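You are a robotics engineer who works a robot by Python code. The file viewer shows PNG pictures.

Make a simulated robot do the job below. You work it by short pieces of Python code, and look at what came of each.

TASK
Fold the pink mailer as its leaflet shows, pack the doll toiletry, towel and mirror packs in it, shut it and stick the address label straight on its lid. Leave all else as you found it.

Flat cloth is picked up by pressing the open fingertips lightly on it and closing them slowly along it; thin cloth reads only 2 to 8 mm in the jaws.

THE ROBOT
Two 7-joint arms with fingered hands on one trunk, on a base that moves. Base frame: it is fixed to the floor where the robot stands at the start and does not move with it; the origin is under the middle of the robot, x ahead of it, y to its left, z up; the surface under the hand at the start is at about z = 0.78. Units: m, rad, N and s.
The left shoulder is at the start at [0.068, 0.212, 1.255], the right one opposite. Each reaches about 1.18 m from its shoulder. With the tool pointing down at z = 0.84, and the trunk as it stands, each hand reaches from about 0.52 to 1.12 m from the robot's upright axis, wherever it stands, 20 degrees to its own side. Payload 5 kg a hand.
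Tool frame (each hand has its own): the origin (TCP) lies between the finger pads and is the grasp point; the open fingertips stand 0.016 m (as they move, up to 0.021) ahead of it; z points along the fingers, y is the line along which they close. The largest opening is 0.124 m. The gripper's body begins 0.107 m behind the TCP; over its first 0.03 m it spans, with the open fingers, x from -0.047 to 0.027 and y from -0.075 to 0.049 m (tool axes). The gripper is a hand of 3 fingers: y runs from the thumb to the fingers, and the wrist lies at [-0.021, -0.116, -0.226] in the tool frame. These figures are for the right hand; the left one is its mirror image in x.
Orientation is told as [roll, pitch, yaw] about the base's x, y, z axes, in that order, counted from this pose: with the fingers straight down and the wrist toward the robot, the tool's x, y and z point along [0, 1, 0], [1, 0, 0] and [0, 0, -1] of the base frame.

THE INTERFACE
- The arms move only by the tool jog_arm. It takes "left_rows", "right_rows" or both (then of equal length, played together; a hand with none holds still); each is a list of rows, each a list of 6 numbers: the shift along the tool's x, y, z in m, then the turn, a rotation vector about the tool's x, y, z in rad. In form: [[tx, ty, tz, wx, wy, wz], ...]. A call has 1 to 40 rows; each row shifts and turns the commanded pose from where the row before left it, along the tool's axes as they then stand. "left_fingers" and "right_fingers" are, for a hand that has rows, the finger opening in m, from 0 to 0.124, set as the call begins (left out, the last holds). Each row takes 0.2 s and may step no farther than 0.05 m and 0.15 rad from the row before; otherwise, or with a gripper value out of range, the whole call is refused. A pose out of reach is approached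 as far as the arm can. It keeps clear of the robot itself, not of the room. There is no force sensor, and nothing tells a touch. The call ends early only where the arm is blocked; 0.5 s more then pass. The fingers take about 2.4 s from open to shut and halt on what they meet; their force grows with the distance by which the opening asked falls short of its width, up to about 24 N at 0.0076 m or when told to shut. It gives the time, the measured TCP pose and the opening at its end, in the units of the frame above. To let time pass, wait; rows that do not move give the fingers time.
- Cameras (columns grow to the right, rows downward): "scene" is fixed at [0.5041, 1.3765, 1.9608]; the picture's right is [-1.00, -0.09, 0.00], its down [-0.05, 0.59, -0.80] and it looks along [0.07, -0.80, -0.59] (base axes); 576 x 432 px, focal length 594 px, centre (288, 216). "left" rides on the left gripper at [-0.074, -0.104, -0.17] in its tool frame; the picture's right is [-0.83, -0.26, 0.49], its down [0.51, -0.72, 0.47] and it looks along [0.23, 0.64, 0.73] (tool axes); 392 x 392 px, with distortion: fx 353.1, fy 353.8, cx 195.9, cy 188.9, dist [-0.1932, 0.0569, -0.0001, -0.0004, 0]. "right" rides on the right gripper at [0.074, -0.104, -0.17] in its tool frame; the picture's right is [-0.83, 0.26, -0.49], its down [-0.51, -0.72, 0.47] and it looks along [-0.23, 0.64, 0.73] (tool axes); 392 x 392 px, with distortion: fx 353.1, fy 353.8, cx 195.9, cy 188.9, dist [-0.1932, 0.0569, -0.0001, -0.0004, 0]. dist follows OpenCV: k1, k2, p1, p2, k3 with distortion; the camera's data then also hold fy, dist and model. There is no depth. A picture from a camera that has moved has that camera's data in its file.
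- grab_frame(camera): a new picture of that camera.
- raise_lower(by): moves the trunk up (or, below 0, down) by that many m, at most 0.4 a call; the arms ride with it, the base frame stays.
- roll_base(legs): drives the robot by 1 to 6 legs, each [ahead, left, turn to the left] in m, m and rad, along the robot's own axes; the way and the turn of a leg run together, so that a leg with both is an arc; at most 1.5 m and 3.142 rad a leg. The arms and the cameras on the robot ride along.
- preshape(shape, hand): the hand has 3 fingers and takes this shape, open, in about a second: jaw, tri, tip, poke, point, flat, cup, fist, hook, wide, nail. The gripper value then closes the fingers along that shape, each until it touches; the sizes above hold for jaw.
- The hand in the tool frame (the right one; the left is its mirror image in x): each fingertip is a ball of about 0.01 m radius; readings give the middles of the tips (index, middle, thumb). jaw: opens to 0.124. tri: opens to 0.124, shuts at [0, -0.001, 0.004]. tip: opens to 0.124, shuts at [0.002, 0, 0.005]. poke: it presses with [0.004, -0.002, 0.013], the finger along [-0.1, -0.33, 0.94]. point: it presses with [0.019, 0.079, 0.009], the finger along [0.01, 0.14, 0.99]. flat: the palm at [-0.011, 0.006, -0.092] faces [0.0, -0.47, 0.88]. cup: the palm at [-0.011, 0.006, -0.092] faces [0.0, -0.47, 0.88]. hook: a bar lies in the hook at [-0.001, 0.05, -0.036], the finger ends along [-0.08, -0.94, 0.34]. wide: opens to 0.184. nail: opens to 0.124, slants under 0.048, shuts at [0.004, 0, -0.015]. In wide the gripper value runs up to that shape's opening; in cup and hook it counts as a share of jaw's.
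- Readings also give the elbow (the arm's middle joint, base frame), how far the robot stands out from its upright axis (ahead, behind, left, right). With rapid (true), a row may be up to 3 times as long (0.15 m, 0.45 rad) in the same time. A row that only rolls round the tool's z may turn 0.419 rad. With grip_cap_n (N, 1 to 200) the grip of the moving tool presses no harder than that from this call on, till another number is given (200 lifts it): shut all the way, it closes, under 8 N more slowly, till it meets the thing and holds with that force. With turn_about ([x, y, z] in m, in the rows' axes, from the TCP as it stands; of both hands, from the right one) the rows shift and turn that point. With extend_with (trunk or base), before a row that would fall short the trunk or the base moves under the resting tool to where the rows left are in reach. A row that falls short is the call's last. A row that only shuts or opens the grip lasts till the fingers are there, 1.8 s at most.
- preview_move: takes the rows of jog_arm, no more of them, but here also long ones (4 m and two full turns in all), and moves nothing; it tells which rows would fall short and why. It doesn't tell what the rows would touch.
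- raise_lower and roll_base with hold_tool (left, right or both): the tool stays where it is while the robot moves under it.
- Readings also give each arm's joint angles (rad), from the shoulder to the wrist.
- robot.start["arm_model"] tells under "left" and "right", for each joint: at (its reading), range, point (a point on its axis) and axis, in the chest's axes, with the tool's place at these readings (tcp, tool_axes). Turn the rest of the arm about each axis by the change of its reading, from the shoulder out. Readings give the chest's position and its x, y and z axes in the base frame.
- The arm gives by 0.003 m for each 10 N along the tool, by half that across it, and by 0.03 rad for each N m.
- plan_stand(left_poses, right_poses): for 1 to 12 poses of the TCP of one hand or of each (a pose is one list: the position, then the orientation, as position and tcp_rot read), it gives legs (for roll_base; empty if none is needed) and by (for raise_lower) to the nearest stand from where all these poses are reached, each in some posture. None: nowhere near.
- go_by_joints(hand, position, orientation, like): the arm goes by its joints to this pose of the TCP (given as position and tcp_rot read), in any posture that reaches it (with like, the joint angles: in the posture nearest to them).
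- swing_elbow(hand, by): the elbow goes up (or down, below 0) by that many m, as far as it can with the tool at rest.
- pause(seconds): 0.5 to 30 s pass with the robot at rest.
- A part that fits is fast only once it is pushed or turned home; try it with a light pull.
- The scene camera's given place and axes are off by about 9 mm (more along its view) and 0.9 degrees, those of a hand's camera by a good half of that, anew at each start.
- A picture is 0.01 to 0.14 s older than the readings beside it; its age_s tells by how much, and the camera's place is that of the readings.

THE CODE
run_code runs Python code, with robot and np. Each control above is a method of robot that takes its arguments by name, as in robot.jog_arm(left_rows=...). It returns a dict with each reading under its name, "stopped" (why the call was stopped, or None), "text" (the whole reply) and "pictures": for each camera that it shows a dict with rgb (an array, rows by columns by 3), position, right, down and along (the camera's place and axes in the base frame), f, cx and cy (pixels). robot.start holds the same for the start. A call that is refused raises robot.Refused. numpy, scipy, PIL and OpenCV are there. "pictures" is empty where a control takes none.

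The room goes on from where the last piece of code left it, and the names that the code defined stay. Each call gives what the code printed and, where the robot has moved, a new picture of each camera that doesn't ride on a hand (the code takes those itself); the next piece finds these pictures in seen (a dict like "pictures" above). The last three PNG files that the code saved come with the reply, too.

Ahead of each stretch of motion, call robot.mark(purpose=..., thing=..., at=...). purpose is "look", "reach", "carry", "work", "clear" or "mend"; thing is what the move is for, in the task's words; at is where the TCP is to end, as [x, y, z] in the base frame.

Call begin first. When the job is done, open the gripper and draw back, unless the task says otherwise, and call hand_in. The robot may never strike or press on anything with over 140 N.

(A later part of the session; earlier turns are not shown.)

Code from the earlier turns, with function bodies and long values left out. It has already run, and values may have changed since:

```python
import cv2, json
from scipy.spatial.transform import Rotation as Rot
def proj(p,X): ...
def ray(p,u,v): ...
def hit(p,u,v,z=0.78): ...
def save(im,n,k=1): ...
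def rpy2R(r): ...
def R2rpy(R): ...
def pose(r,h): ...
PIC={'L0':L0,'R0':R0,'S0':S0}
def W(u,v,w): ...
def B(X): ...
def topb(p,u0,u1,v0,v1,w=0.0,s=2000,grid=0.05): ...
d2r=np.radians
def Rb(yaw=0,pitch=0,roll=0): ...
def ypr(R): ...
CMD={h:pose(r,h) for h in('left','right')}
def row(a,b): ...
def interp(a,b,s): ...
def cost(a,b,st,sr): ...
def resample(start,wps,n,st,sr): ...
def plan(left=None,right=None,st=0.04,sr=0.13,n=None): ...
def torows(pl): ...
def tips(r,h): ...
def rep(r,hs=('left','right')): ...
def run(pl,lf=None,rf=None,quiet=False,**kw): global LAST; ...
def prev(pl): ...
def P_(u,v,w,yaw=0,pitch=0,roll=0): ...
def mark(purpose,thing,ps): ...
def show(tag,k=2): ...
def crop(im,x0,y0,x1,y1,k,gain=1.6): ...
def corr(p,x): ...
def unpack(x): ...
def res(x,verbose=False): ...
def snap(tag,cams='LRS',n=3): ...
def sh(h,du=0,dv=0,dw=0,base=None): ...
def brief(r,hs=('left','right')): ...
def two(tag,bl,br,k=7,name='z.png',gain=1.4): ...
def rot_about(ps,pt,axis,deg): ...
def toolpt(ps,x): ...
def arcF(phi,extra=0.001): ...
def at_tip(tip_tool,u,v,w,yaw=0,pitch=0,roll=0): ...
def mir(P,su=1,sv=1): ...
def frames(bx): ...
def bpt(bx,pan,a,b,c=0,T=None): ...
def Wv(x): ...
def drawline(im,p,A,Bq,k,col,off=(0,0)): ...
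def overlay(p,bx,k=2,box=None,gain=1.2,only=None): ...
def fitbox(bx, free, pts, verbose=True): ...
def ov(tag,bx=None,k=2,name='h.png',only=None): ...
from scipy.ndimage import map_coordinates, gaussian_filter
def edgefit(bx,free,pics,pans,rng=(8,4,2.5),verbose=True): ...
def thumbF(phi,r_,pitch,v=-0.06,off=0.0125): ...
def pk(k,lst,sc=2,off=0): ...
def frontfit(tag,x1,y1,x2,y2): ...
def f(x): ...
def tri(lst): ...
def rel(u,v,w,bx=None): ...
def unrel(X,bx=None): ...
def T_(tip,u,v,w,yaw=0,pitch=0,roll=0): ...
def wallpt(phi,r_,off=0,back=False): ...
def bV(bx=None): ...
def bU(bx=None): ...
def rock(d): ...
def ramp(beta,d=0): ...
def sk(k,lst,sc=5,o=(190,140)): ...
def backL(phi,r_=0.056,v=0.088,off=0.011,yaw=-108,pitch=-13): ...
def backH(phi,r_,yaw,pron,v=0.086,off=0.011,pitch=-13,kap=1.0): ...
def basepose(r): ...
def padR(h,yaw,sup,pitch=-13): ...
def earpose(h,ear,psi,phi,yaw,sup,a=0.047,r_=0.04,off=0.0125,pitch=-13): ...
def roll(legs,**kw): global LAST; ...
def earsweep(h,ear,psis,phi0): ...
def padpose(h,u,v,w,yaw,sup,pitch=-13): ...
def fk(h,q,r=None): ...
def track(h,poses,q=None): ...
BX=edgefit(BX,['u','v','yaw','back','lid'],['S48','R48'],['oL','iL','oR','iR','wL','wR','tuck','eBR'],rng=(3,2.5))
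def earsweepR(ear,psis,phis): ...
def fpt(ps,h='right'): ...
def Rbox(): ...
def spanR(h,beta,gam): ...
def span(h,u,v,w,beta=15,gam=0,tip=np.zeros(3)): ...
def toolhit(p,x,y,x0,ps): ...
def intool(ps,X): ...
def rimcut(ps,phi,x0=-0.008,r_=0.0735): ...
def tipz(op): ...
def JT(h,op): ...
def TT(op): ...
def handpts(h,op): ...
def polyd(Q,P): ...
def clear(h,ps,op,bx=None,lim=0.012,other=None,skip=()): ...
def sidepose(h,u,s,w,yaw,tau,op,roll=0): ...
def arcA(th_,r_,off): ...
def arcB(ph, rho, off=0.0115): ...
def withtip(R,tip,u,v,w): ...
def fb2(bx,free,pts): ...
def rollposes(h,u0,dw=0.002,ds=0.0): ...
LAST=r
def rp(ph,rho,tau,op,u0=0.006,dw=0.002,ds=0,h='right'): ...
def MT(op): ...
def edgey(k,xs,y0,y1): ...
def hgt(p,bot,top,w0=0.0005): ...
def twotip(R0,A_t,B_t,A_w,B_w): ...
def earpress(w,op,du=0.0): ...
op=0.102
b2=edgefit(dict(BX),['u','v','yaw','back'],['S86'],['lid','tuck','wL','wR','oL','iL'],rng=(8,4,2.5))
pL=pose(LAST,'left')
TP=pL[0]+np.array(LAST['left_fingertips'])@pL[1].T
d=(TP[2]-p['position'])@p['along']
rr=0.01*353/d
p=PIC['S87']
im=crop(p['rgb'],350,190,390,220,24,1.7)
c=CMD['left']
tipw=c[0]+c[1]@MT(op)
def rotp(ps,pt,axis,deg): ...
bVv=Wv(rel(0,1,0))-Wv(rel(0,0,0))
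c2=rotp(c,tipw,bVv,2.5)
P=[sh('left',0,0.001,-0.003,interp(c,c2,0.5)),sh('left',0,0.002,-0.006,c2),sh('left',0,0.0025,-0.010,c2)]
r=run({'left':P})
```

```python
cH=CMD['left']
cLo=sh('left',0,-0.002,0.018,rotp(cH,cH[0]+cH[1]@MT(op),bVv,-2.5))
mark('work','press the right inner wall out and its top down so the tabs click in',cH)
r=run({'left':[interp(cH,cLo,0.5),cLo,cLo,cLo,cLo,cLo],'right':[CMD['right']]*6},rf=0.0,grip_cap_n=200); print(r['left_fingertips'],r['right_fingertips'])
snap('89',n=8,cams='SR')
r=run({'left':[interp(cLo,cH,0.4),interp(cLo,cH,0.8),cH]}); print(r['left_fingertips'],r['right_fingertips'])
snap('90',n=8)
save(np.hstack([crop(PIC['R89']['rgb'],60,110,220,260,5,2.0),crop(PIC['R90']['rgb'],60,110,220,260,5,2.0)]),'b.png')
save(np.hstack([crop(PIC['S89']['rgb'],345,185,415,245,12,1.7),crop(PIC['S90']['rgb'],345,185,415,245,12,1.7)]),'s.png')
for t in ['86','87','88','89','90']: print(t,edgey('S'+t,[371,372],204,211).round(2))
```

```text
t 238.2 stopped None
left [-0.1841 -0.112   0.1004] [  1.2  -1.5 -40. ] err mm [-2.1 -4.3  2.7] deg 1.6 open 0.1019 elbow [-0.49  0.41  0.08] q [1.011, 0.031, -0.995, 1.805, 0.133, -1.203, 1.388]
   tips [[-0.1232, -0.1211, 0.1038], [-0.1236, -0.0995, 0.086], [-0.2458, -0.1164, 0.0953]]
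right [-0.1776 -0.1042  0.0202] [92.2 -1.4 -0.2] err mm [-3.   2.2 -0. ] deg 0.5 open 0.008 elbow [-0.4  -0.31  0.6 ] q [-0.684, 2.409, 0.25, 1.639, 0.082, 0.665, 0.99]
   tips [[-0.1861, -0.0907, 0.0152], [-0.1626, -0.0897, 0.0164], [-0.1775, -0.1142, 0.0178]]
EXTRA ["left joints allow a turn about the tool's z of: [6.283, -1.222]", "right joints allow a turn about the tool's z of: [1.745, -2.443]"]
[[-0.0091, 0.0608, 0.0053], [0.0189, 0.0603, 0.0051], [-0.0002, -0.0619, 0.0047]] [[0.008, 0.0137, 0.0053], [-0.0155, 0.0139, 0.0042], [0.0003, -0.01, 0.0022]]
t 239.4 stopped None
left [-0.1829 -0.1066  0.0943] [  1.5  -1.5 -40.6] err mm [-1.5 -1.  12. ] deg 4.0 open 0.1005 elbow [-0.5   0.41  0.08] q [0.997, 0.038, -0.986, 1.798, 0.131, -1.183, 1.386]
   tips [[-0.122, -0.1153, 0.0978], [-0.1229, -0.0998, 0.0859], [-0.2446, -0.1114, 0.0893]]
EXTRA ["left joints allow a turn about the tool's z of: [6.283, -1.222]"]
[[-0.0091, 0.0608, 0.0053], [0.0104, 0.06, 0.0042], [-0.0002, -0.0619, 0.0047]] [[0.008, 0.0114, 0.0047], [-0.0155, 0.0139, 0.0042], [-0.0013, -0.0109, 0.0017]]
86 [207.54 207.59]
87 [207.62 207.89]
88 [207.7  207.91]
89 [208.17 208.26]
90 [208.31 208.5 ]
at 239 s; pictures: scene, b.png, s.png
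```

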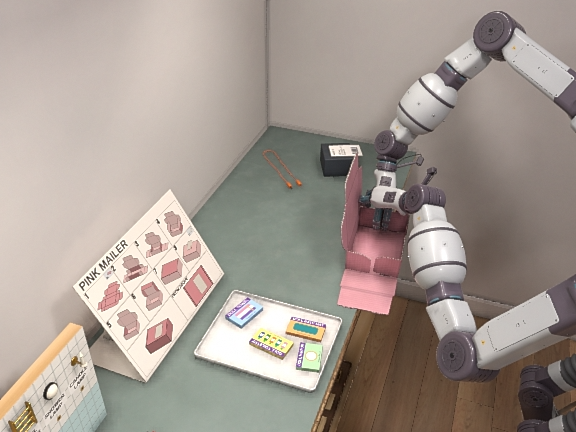

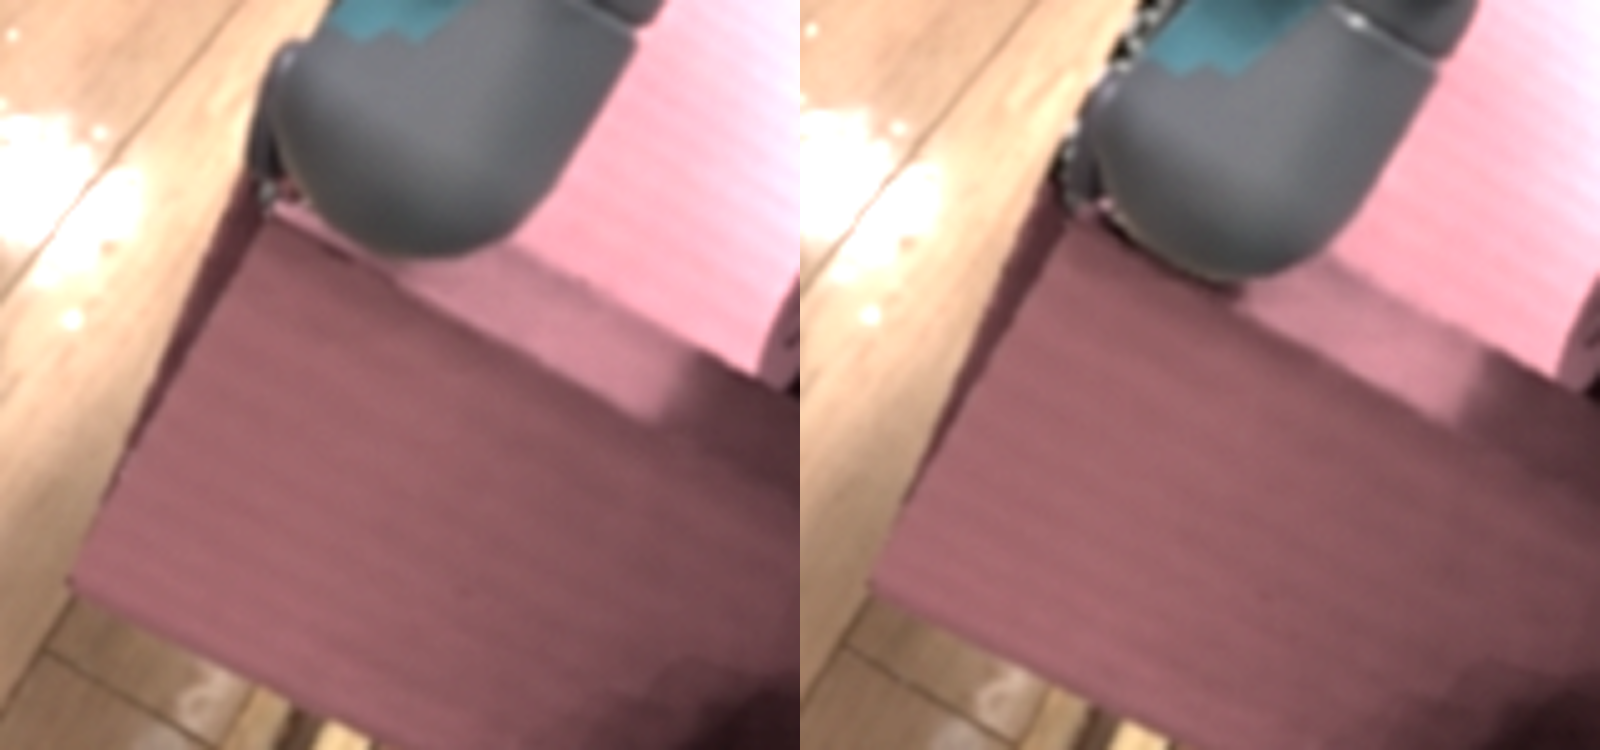

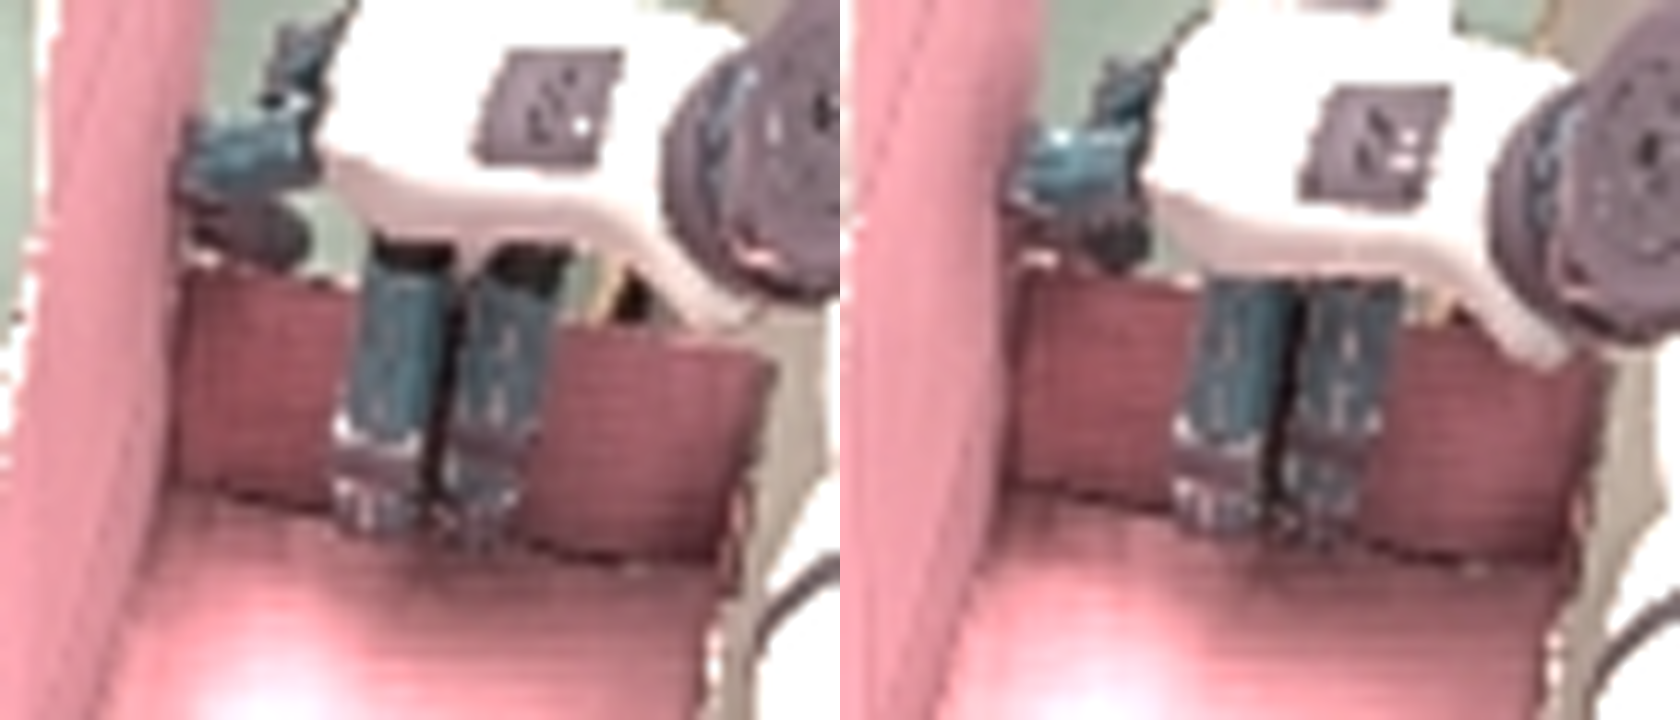

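```python
ks=[k for k in PIC if k[0] in 'LR']; print(len(ks))
ks=[k for k in ks if k[1:].isdigit() and int(k[1:])<50] ; print(ks)
th_=[]
for k in ks:
    im=cv2.resize(np.clip(PIC[k]['rgb']*1.2,0,255).astype(np.uint8),(160,160),interpolation=cv2.INTER_AREA).copy(); cv2.putText(im,k,(3,14),0,0.5,(255,255,0),1); th_.append(im)
while len(th_)%10: th_.append(np.zeros((160,160,3),np.uint8))
save(np.vstack([np.hstack(th_[i:i+10]) for i in range(0,len(th_),10)]),'a.png')
save(np.hstack([crop(PIC['L59']['rgb'],160,25,220,70,14,1.3),crop(PIC['L59']['rgb'],230,50,290,95,14,1.3)]),'b.png')
save(np.hstack([crop(PIC['L61']['rgb'],255,75,315,120,14,1.3),crop(PIC['L61']['rgb'],180,50,240,95,14,1.3)]),'c.png')
```

```text
178
['L0', 'R0', 'L1', 'R1', 'L2', 'R2', 'L3', 'R3', 'L4', 'R4', 'L5', 'R5', 'L6', 'R6', 'L7', 'R7', 'L8', 'R8', 'L9', 'R9', 'L10', 'R10', 'L11', 'R11', 'L12', 'R12', 'L13', 'R13', 'L14', 'R14', 'L15', 'R15', 'L16', 'R16', 'L17', 'R17', 'L18', 'R18', 'L19', 'R19', 'L20', 'R20', 'L21', 'R21', 'L22', 'R22', 'L23', 'R23', 'L24', 'R24', 'L25', 'R25', 'L26', 'R26', 'L27', 'R27', 'L28', 'R28', 'L29', 'R29', 'L30', 'R30', 'L31', 'R31', 'L32', 'R32', 'L33', 'R33', 'L34', 'R34', 'L35', 'R35', 'L36', 'R36', 'L37', 'R37', 'L38', 'R38', 'L39', 'R39', 'L40', 'R40', 'L41', 'R41', 'L42', 'R42', 'L43', 'R43', 'L44', 'R44', 'L45', 'R45', 'L46', 'R46', 'L47', 'R47', 'L48', 'R48', 'L49', 'R49']
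at 239 s; pictures: a.png, b.png, c.png
```

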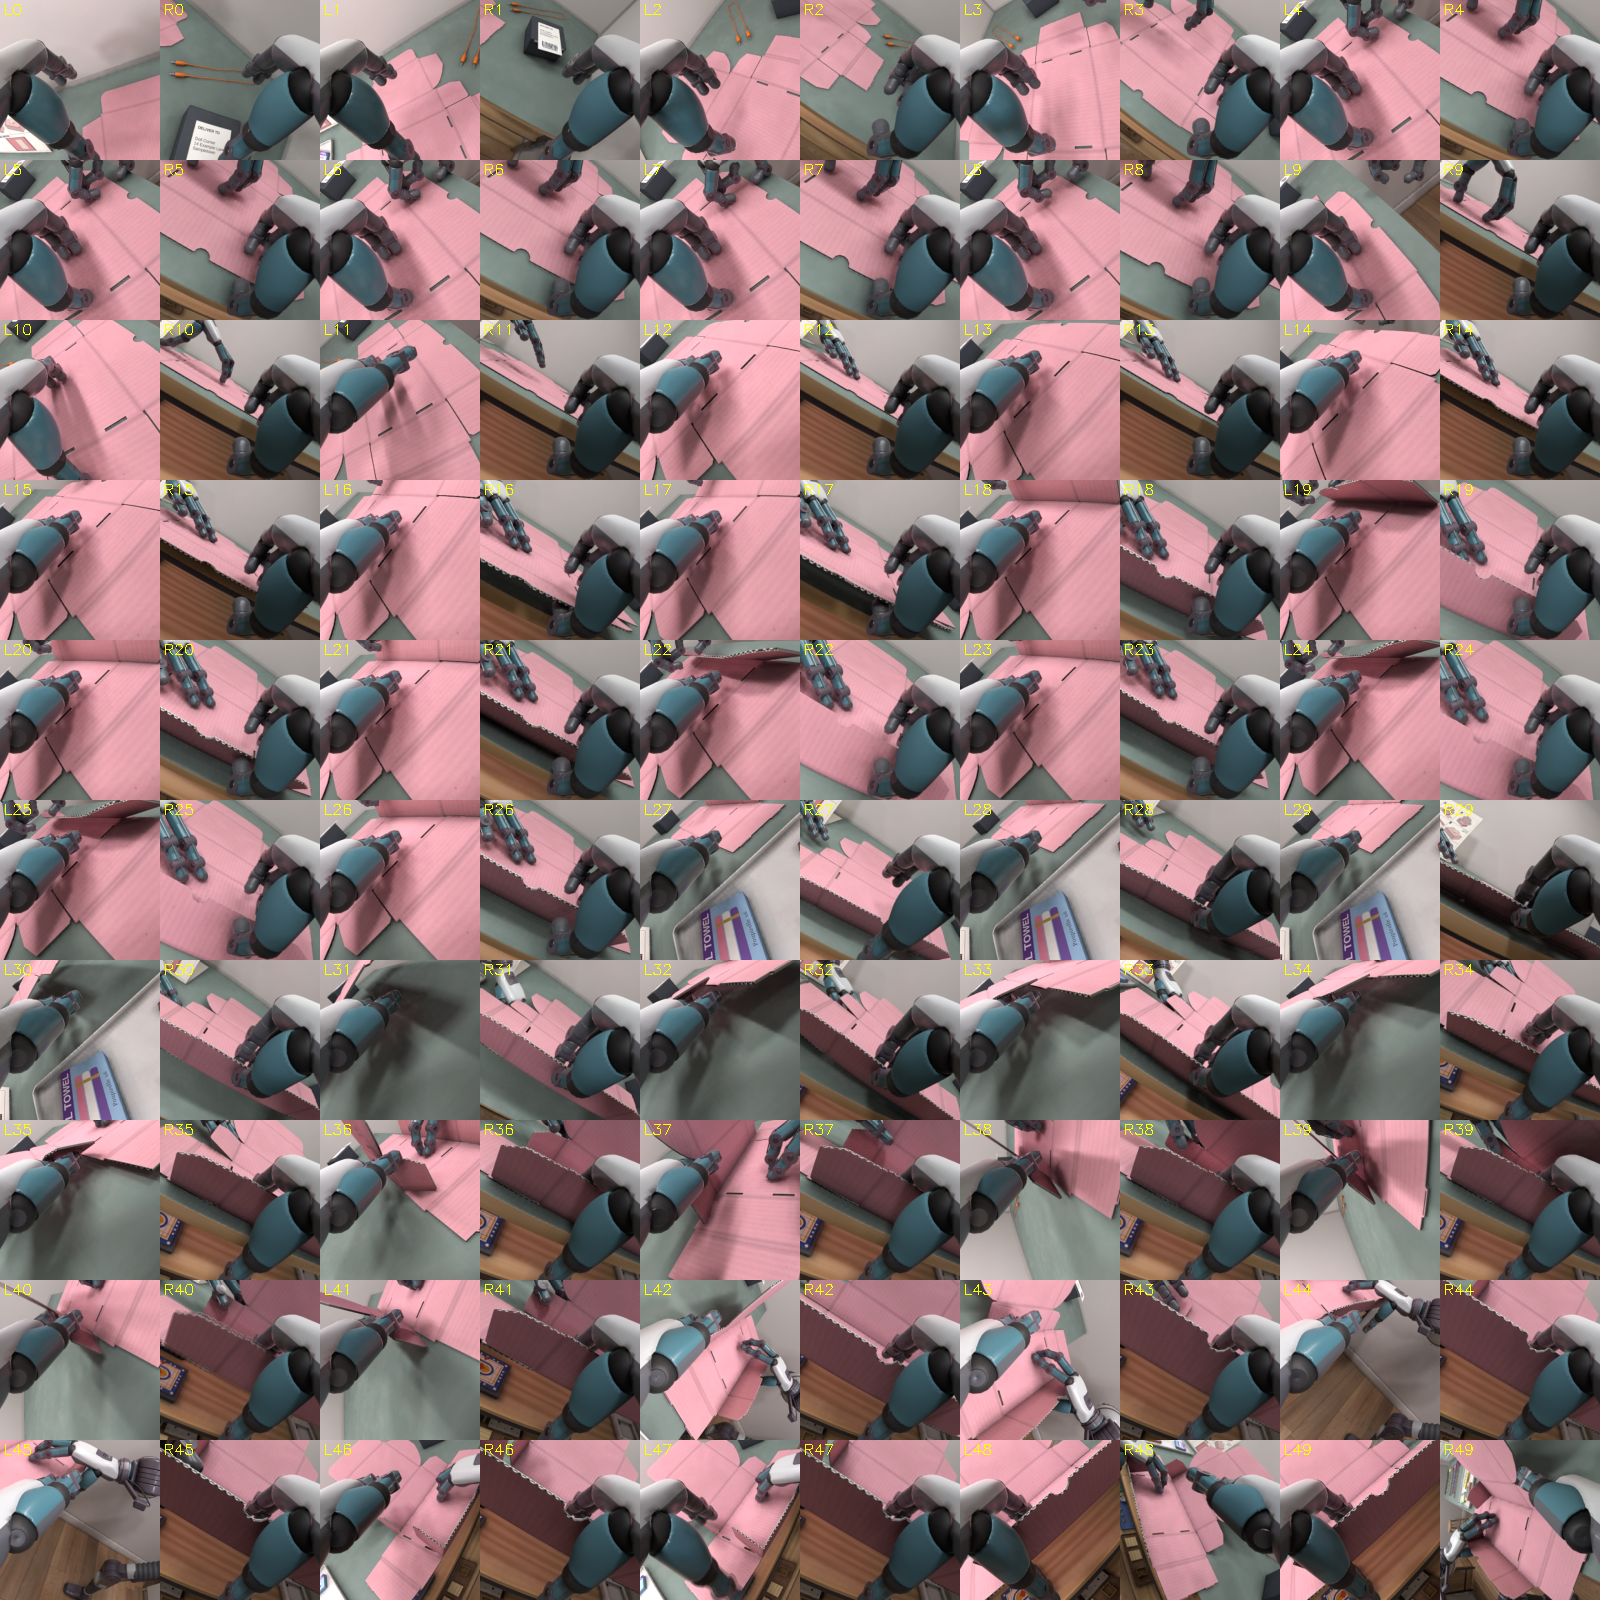

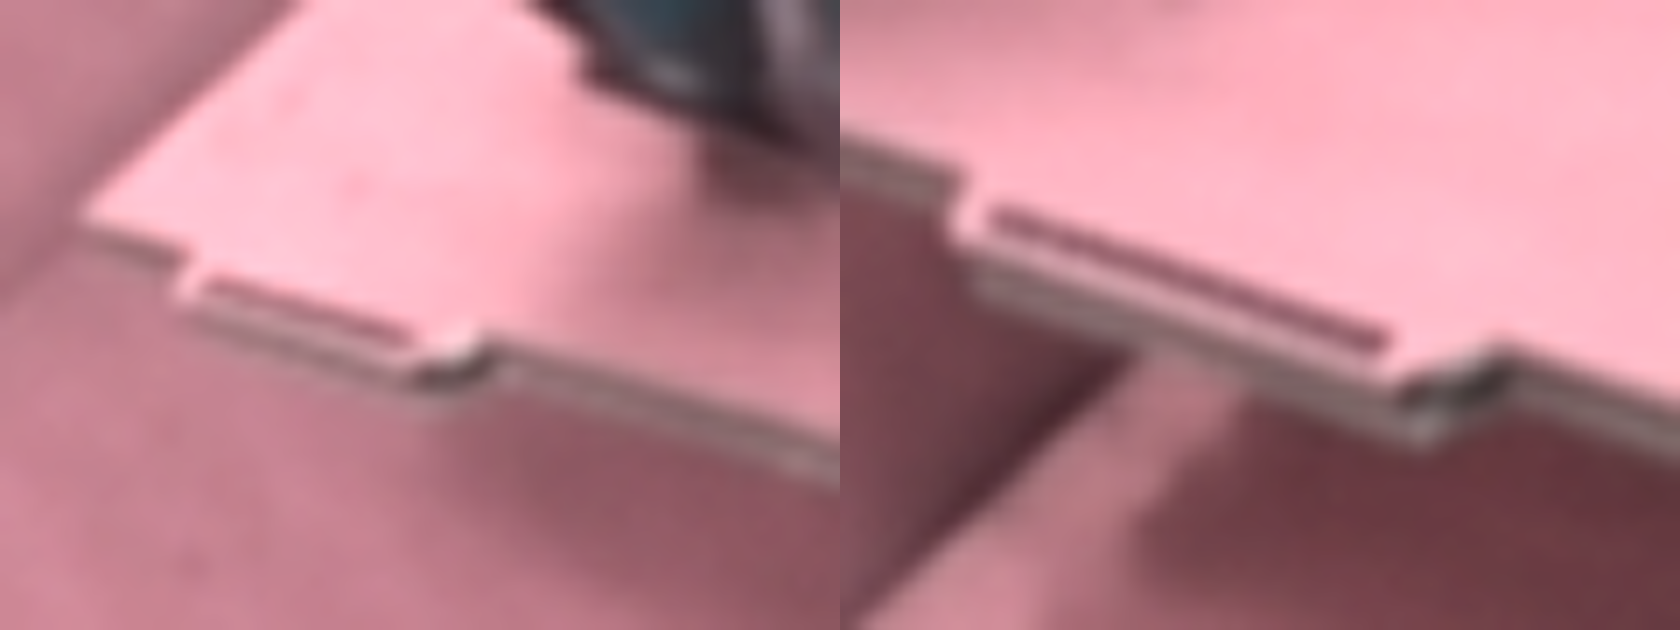

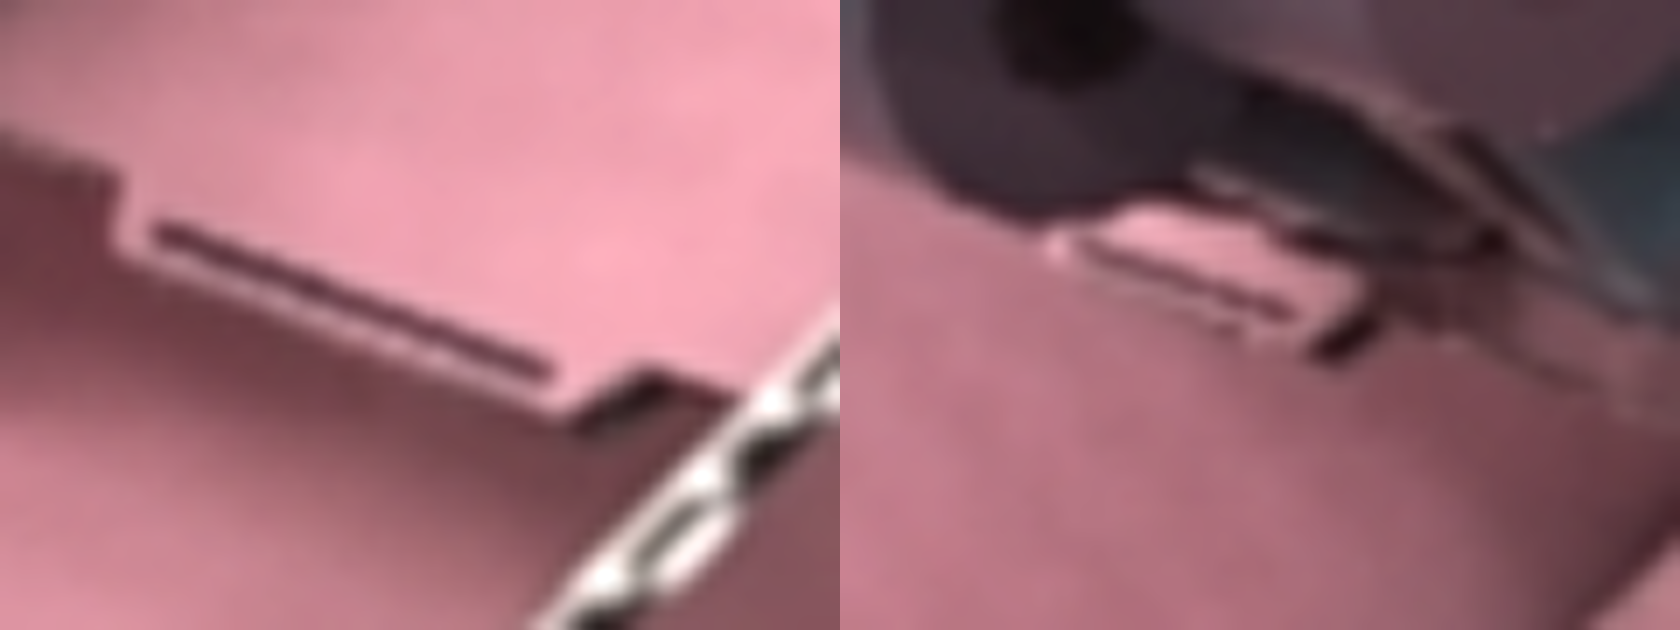

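```python
save(np.hstack([crop(PIC['L37']['rgb'],120,100,392,392,3,1.2),crop(PIC['L5']['rgb'],220,240,392,392,5,1.2)[:,:][:760].repeat(1,0)[:760] if False else np.pad(crop(PIC['L5']['rgb'],220,240,392,392,5,1.2),((0,116),(0,0),(0,0)))]),'a.png')
save(np.hstack([crop(PIC['L11']['rgb'],90,170,392,392,3,1.2),np.pad(crop(PIC['L4']['rgb'],240,240,392,392,4,1.2),((0,58),(0,0),(0,0)))]),'b.png')
```

```text
at 239 s; pictures: a.png, b.png
```

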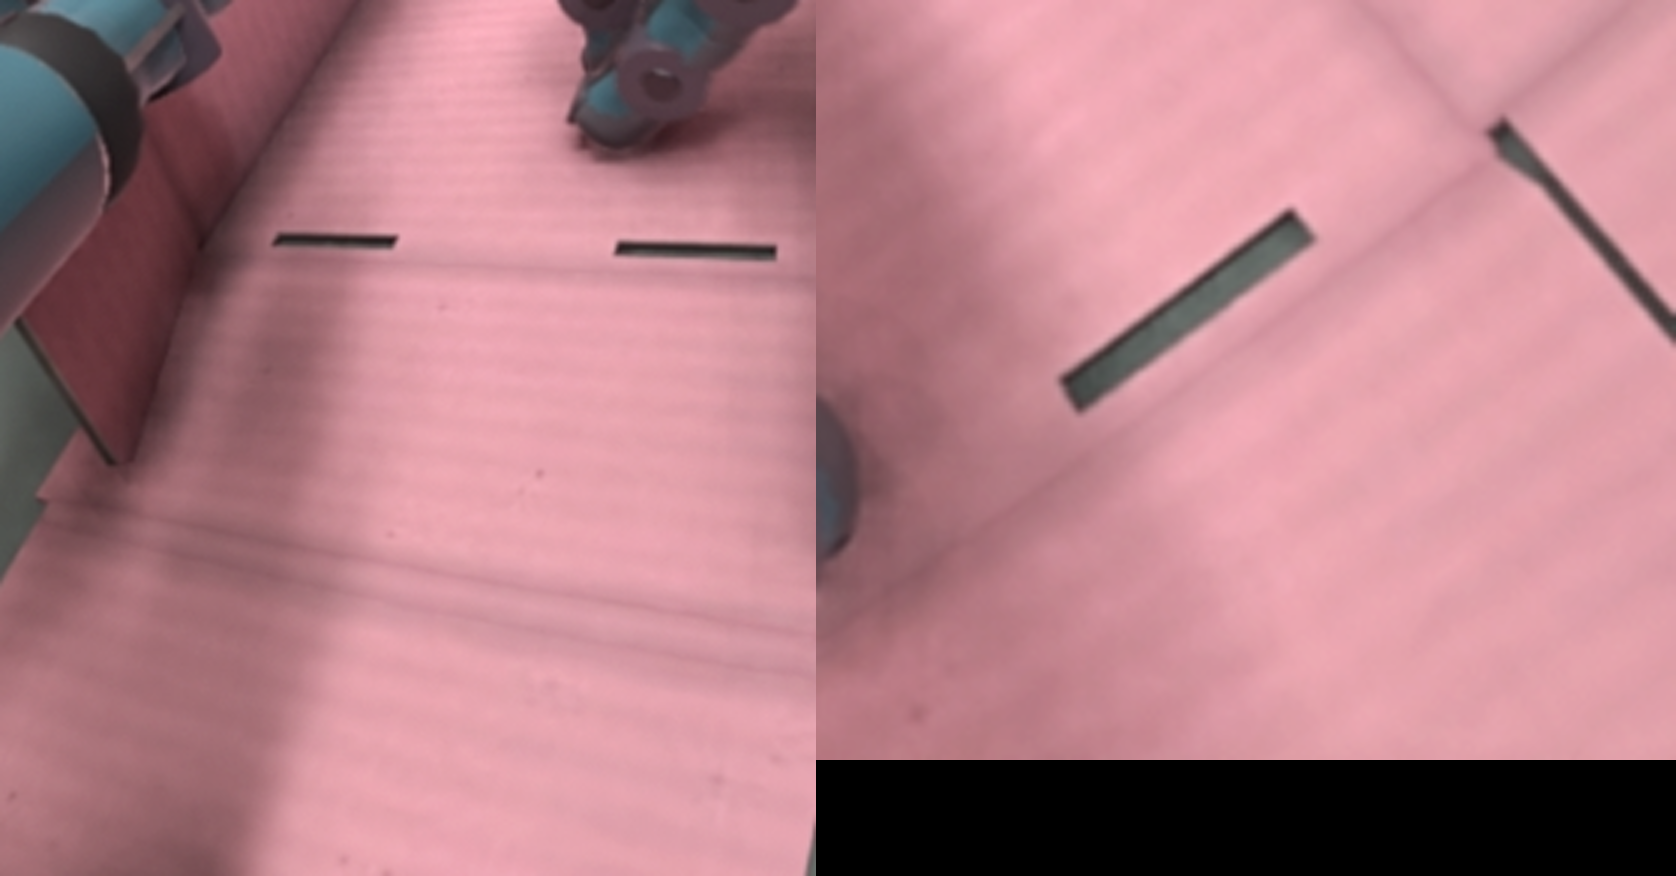

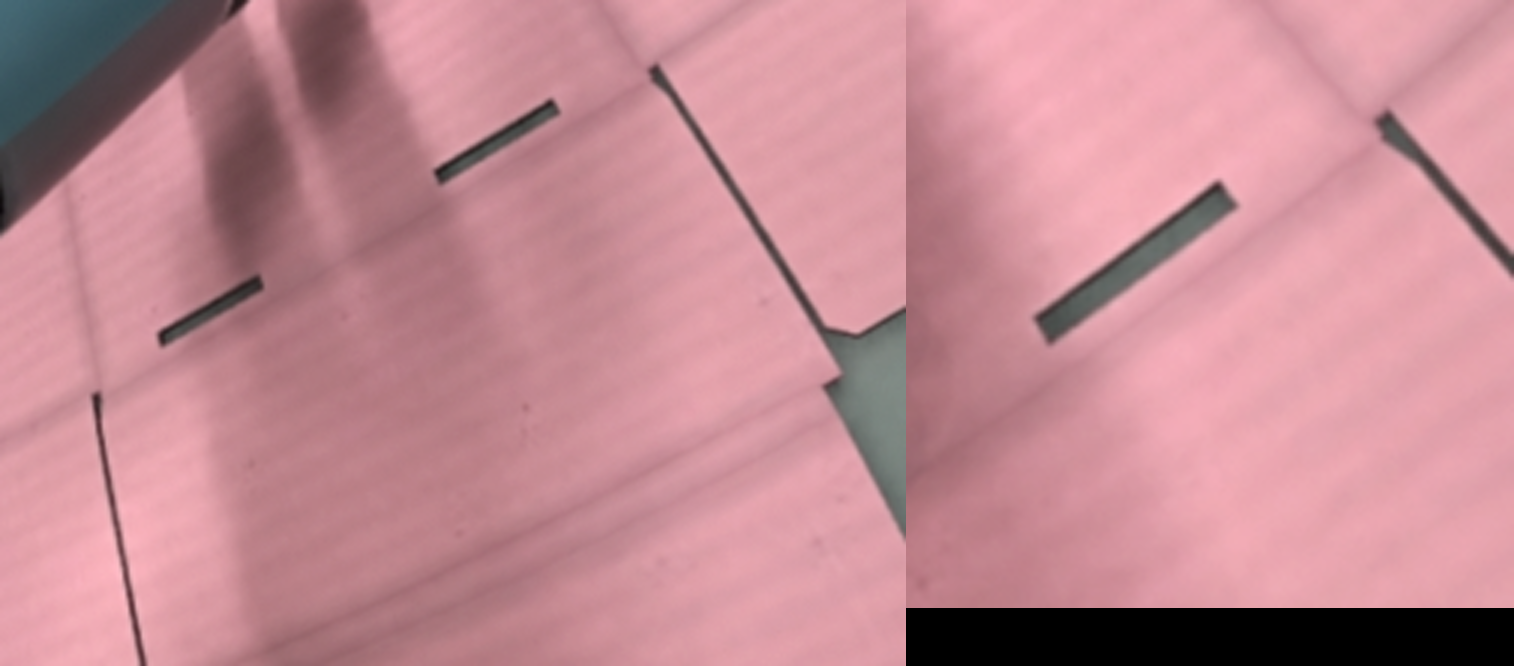

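```python
def prof(k,A,Bq,rng,along=(0.1,0.9),w=0.003,ext=0):
    p=PIC[k]; a=hit(p,*A,0.78+w); b=hit(p,*Bq,0.78+w); L=np.linalg.norm(b-a); e=(b-a)/L; n=np.cross(e,[0,0,1])
    ss=np.arange(*rng,0.0001); ts=np.linspace(along[0]*L,along[1]*L,60)
    X=a+ts[:,None,None]*e+ss[None,:,None]*n; uv=proj(p,X.reshape(-1,3))-0.5
    g=map_coordinates(p['rgb'][...,0].astype(float),uv[:,::-1].T,order=3,mode='nearest').reshape(len(ts),len(ss)).mean(0); return L,ss,g,e,n,a
def show(k,A,Bq,rng,along,name,rows):
    L,ss,g,e,n,a=prof(k,A,Bq,rng,along); 
    from scipy.signal import argrelextrema
    gs=g-gaussian_filter(g,25); mins=[i for i in argrelextrema(gaussian_filter(g,3)-gaussian_filter(g,25),np.less,order=12)[0] if gs[i]<-0.9]
    print(name,'len',round(L*1000,1),'minima',[(round(ss[i]*1000,1),round(gs[i],1)) for i in mins])
    mid=(np.percentile(g,80)+g.min()+12)/2; cr=np.where(np.diff(np.sign(g-mid)))[0]; print('   edges',(ss[cr]*1000).round(2))
# slot's outer edge as the base line
show('L5',(220+(1078-816)/5,240+412/5),(220+(1316-816)/5,240+238/5),(-0.012,0.012),(0.1,0.9),'L5 slot',0)
show('L4',(240+(1049-906)/4,240+344/4),(240+(1238-906)/4,240+205/4),(-0.012,0.012),(0.1,0.9),'L4 slot',0)
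show('L5',(220+(1078-816)/5,240+412/5),(220+(1316-816)/5,240+238/5),(-0.012,0.012),(1.85,2.15),'L5 ear crease',0)
show('L4',(240+(1049-906)/4,240+344/4),(240+(1238-906)/4,240+205/4),(-0.012,0.012),(1.9,2.4),'L4 ear crease',0)
show('L11',(90+162/3,170+347/3),(90+560/3,170+111/3),(-0.012,0.1),(0.77,0.97),'L11 slot+bridge',0)
show('L11',(90+162/3,170+347/3),(90+560/3,170+111/3),(-0.012,0.1),(0.35,0.68),'L11 mid',0)
show('L37',(120+272/3,100+246/3),(120+776/3,100+261/3),(-0.012,0.1),(0.3,0.68),'L37 mid',0)
show('L37',(120+272/3,100+246/3),(120+776/3,100+261/3),(-0.012,0.1),(0.76,0.9),'L37 slot',0)
```

```text
L5 slot len 31.7 minima [(np.float64(-3.5), np.float64(-66.4)), (np.float64(5.1), np.float64(-3.4)), (np.float64(7.3), np.float64(-2.8))]
   edges [-4.4  0.2]
L4 slot len 31.8 minima [(np.float64(-3.5), np.float64(-65.7)), (np.float64(-1.0), np.float64(-41.0)), (np.float64(5.0), np.float64(-3.4)), (np.float64(7.1), np.float64(-2.7))]
   edges [-4.4  0.2]
L5 ear crease len 31.7 minima [(np.float64(-6.9), np.float64(-1.0)), (np.float64(1.4), np.float64(-9.9)), (np.float64(10.6), np.float64(-1.8))]
   edges [-2.2  5.2]
L4 ear crease len 31.8 minima [(np.float64(-6.5), np.float64(-1.0)), (np.float64(1.4), np.float64(-9.2)), (np.float64(11.1), np.float64(-1.0))]
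   edges [-2.3  5.5]
L11 slot+bridge len 112.6 minima [(np.float64(-2.8), np.float64(-60.7)), (np.float64(5.7), np.float64(-2.2)), (np.float64(7.5), np.float64(-2.3)), (np.float64(15.7), np.float64(-1.8)), (np.float64(23.3), np.float64(-2.3)), (np.float64(30.7), np.float64(-1.7)), (np.float64(38.9), np.float64(-2.1)), (np.float64(46.7), np.float64(-2.2)), (np.float64(54.3), np.float64(-1.6)), (np.float64(61.2), np.float64(-1.9)), (np.float64(69.0), np.float64(-1.0)), (np.float64(77.7), np.float64(-8.4)), (np.float64(84.9), np.float64(-5.9)), (np.float64(87.8), np.float64(-2.4)), (np.float64(96.0), np.float64(-2.0))]
   edges [-4.1  0.5]
L11 mid len 112.6 minima [(np.float64(-8.9), np.float64(-1.2)), (np.float64(4.8), np.float64(-4.6)), (np.float64(15.7), np.float64(-1.4)), (np.float64(23.3), np.float64(-1.4)), (np.float64(31.3), np.float64(-1.6)), (np.float64(38.6), np.float64(-1.5)), (np.float64(46.4), np.float64(-1.6)), (np.float64(54.3), np.float64(-1.6)), (np.float64(61.8), np.float64(-1.5)), (np.float64(69.1), np.float64(-1.0)), (np.float64(77.7), np.float64(-7.4)), (np.float64(84.6), np.float64(-5.1)), (np.float64(95.7), np.float64(-1.8))]
   edges [33.1 37.3 39.6 75.5 80.3 81.5 88.5]
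L37 mid len 111.9 minima [(np.float64(-9.0), np.float64(-1.4)), (np.float64(4.6), np.float64(-6.1)), (np.float64(15.2), np.float64(-1.7)), (np.float64(22.9), np.float64(-1.5)), (np.float64(30.5), np.float64(-1.7)), (np.float64(38.0), np.float64(-1.6)), (np.float64(45.6), np.float64(-1.8)), (np.float64(53.4), np.float64(-1.9)), (np.float64(61.0), np.float64(-1.8)), (np.float64(68.1), np.float64(-1.0)), (np.float64(76.8), np.float64(-7.9)), (np.float64(83.7), np.float64(-5.9)), (np.float64(94.6), np.float64(-2.4))]
   edges [ 2.9  6.  72. ]
L37 slot len 111.9 minima [(np.float64(-2.8), np.float64(-68.0)), (np.float64(5.4), np.float64(-3.1)), (np.float64(15.1), np.float64(-1.8)), (np.float64(22.9), np.float64(-2.5)), (np.float64(30.8), np.float64(-1.5)), (np.float64(38.3), np.float64(-2.0)), (np.float64(45.9), np.float64(-2.2)), (np.float64(53.5), np.float64(-1.6)), (np.float64(61.4), np.float64(-1.5)), (np.float64(68.1), np.float64(-1.2)), (np.float64(76.8), np.float64(-9.0)), (np.float64(83.9), np.float64(-6.5)), (np.float64(95.1), np.float64(-2.4))]
   edges [-4.5 -0.2]
at 239 s; pictures: none, as the robot has not moved
```

```python
def edge2(t): return np.r_[edgey('S'+t,[371,372],204,211)].mean().round(2)
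cL2=sh('left',0,0,0.0025,cLo)
mark('work','let the tabs of the right wall slide off the rim into their slots',cL2)
r=run({'left':[interp(cH,cLo,0.4),interp(cH,cLo,0.7),cLo,cLo,cL2,cL2],'right':[CMD['right']]*6},rf=0.0118); print(r['left_fingertips'],r['right_fingertips'])
snap('91',n=8)
save(np.hstack([crop(PIC['R90']['rgb'],60,110,220,260,5,2.0),crop(PIC['R91']['rgb'],60,110,220,260,5,2.0)]),'b.png')
save(np.hstack([crop(PIC['S90']['rgb'],345,185,415,245,12,1.7),crop(PIC['S91']['rgb'],345,185,415,245,12,1.7)]),'s.png')
for t in ['89','90','91']: print(t,edge2(t))
b2=edgefit(dict(BX,yaw=5),['u','v','yaw','back'],['S90'],['lid','tuck','wL','wR','oL','iL'],rng=(8,4,2.5))
b2=edgefit(b2,['u','v','yaw','back'],['S91'],['lid','tuck','wL','wR','oL','iL'],rng=(8,4,2.5))
```

```text
t 241.1 stopped None
left [-0.1835 -0.1106  0.1009] [  1.   -1.3 -40. ] err mm [-1.5 -2.9  0.7] deg 1.4 open 0.1017 elbow [-0.49  0.41  0.08] q [1.012, 0.033, -0.991, 1.805, 0.141, -1.203, 1.384]
   tips [[-0.1226, -0.1199, 0.1041], [-0.1221, -0.0991, 0.0872], [-0.2453, -0.1148, 0.096]]
right [-0.1777 -0.1049  0.0197] [91.9 -1.3 -0.1] err mm [-3.1  1.6 -0.5] deg 0.3 open 0.0135 elbow [-0.4  -0.31  0.6 ] q [-0.684, 2.409, 0.248, 1.641, 0.082, 0.661, 0.991]
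   tips [[-0.1859, -0.0902, 0.0145], [-0.1629, -0.0875, 0.0158], [-0.1772, -0.1171, 0.0179]]
EXTRA ["left joints allow a turn about the tool's z of: [6.283, -1.222]", "right joints allow a turn about the tool's z of: [1.745, -2.443]"]
[[-0.0091, 0.0608, 0.0053], [0.0177, 0.0613, 0.0049], [-0.0002, -0.0619, 0.0047]] [[0.0077, 0.0149, 0.0055], [-0.0154, 0.0168, 0.0043], [-0.0001, -0.0122, 0.0015]]
89 208.21
90 208.4
91 208.28
{'u': -0.1844, 'v': 0.0052, 'yaw': 4.3894, 'back': 85.5187} n 117 med res 0.37
{'u': -0.1845, 'v': 0.0116, 'yaw': 4.7261, 'back': 87.2767} n 117 med res 0.67
at 241 s; pictures: scene, b.png, s.png
```

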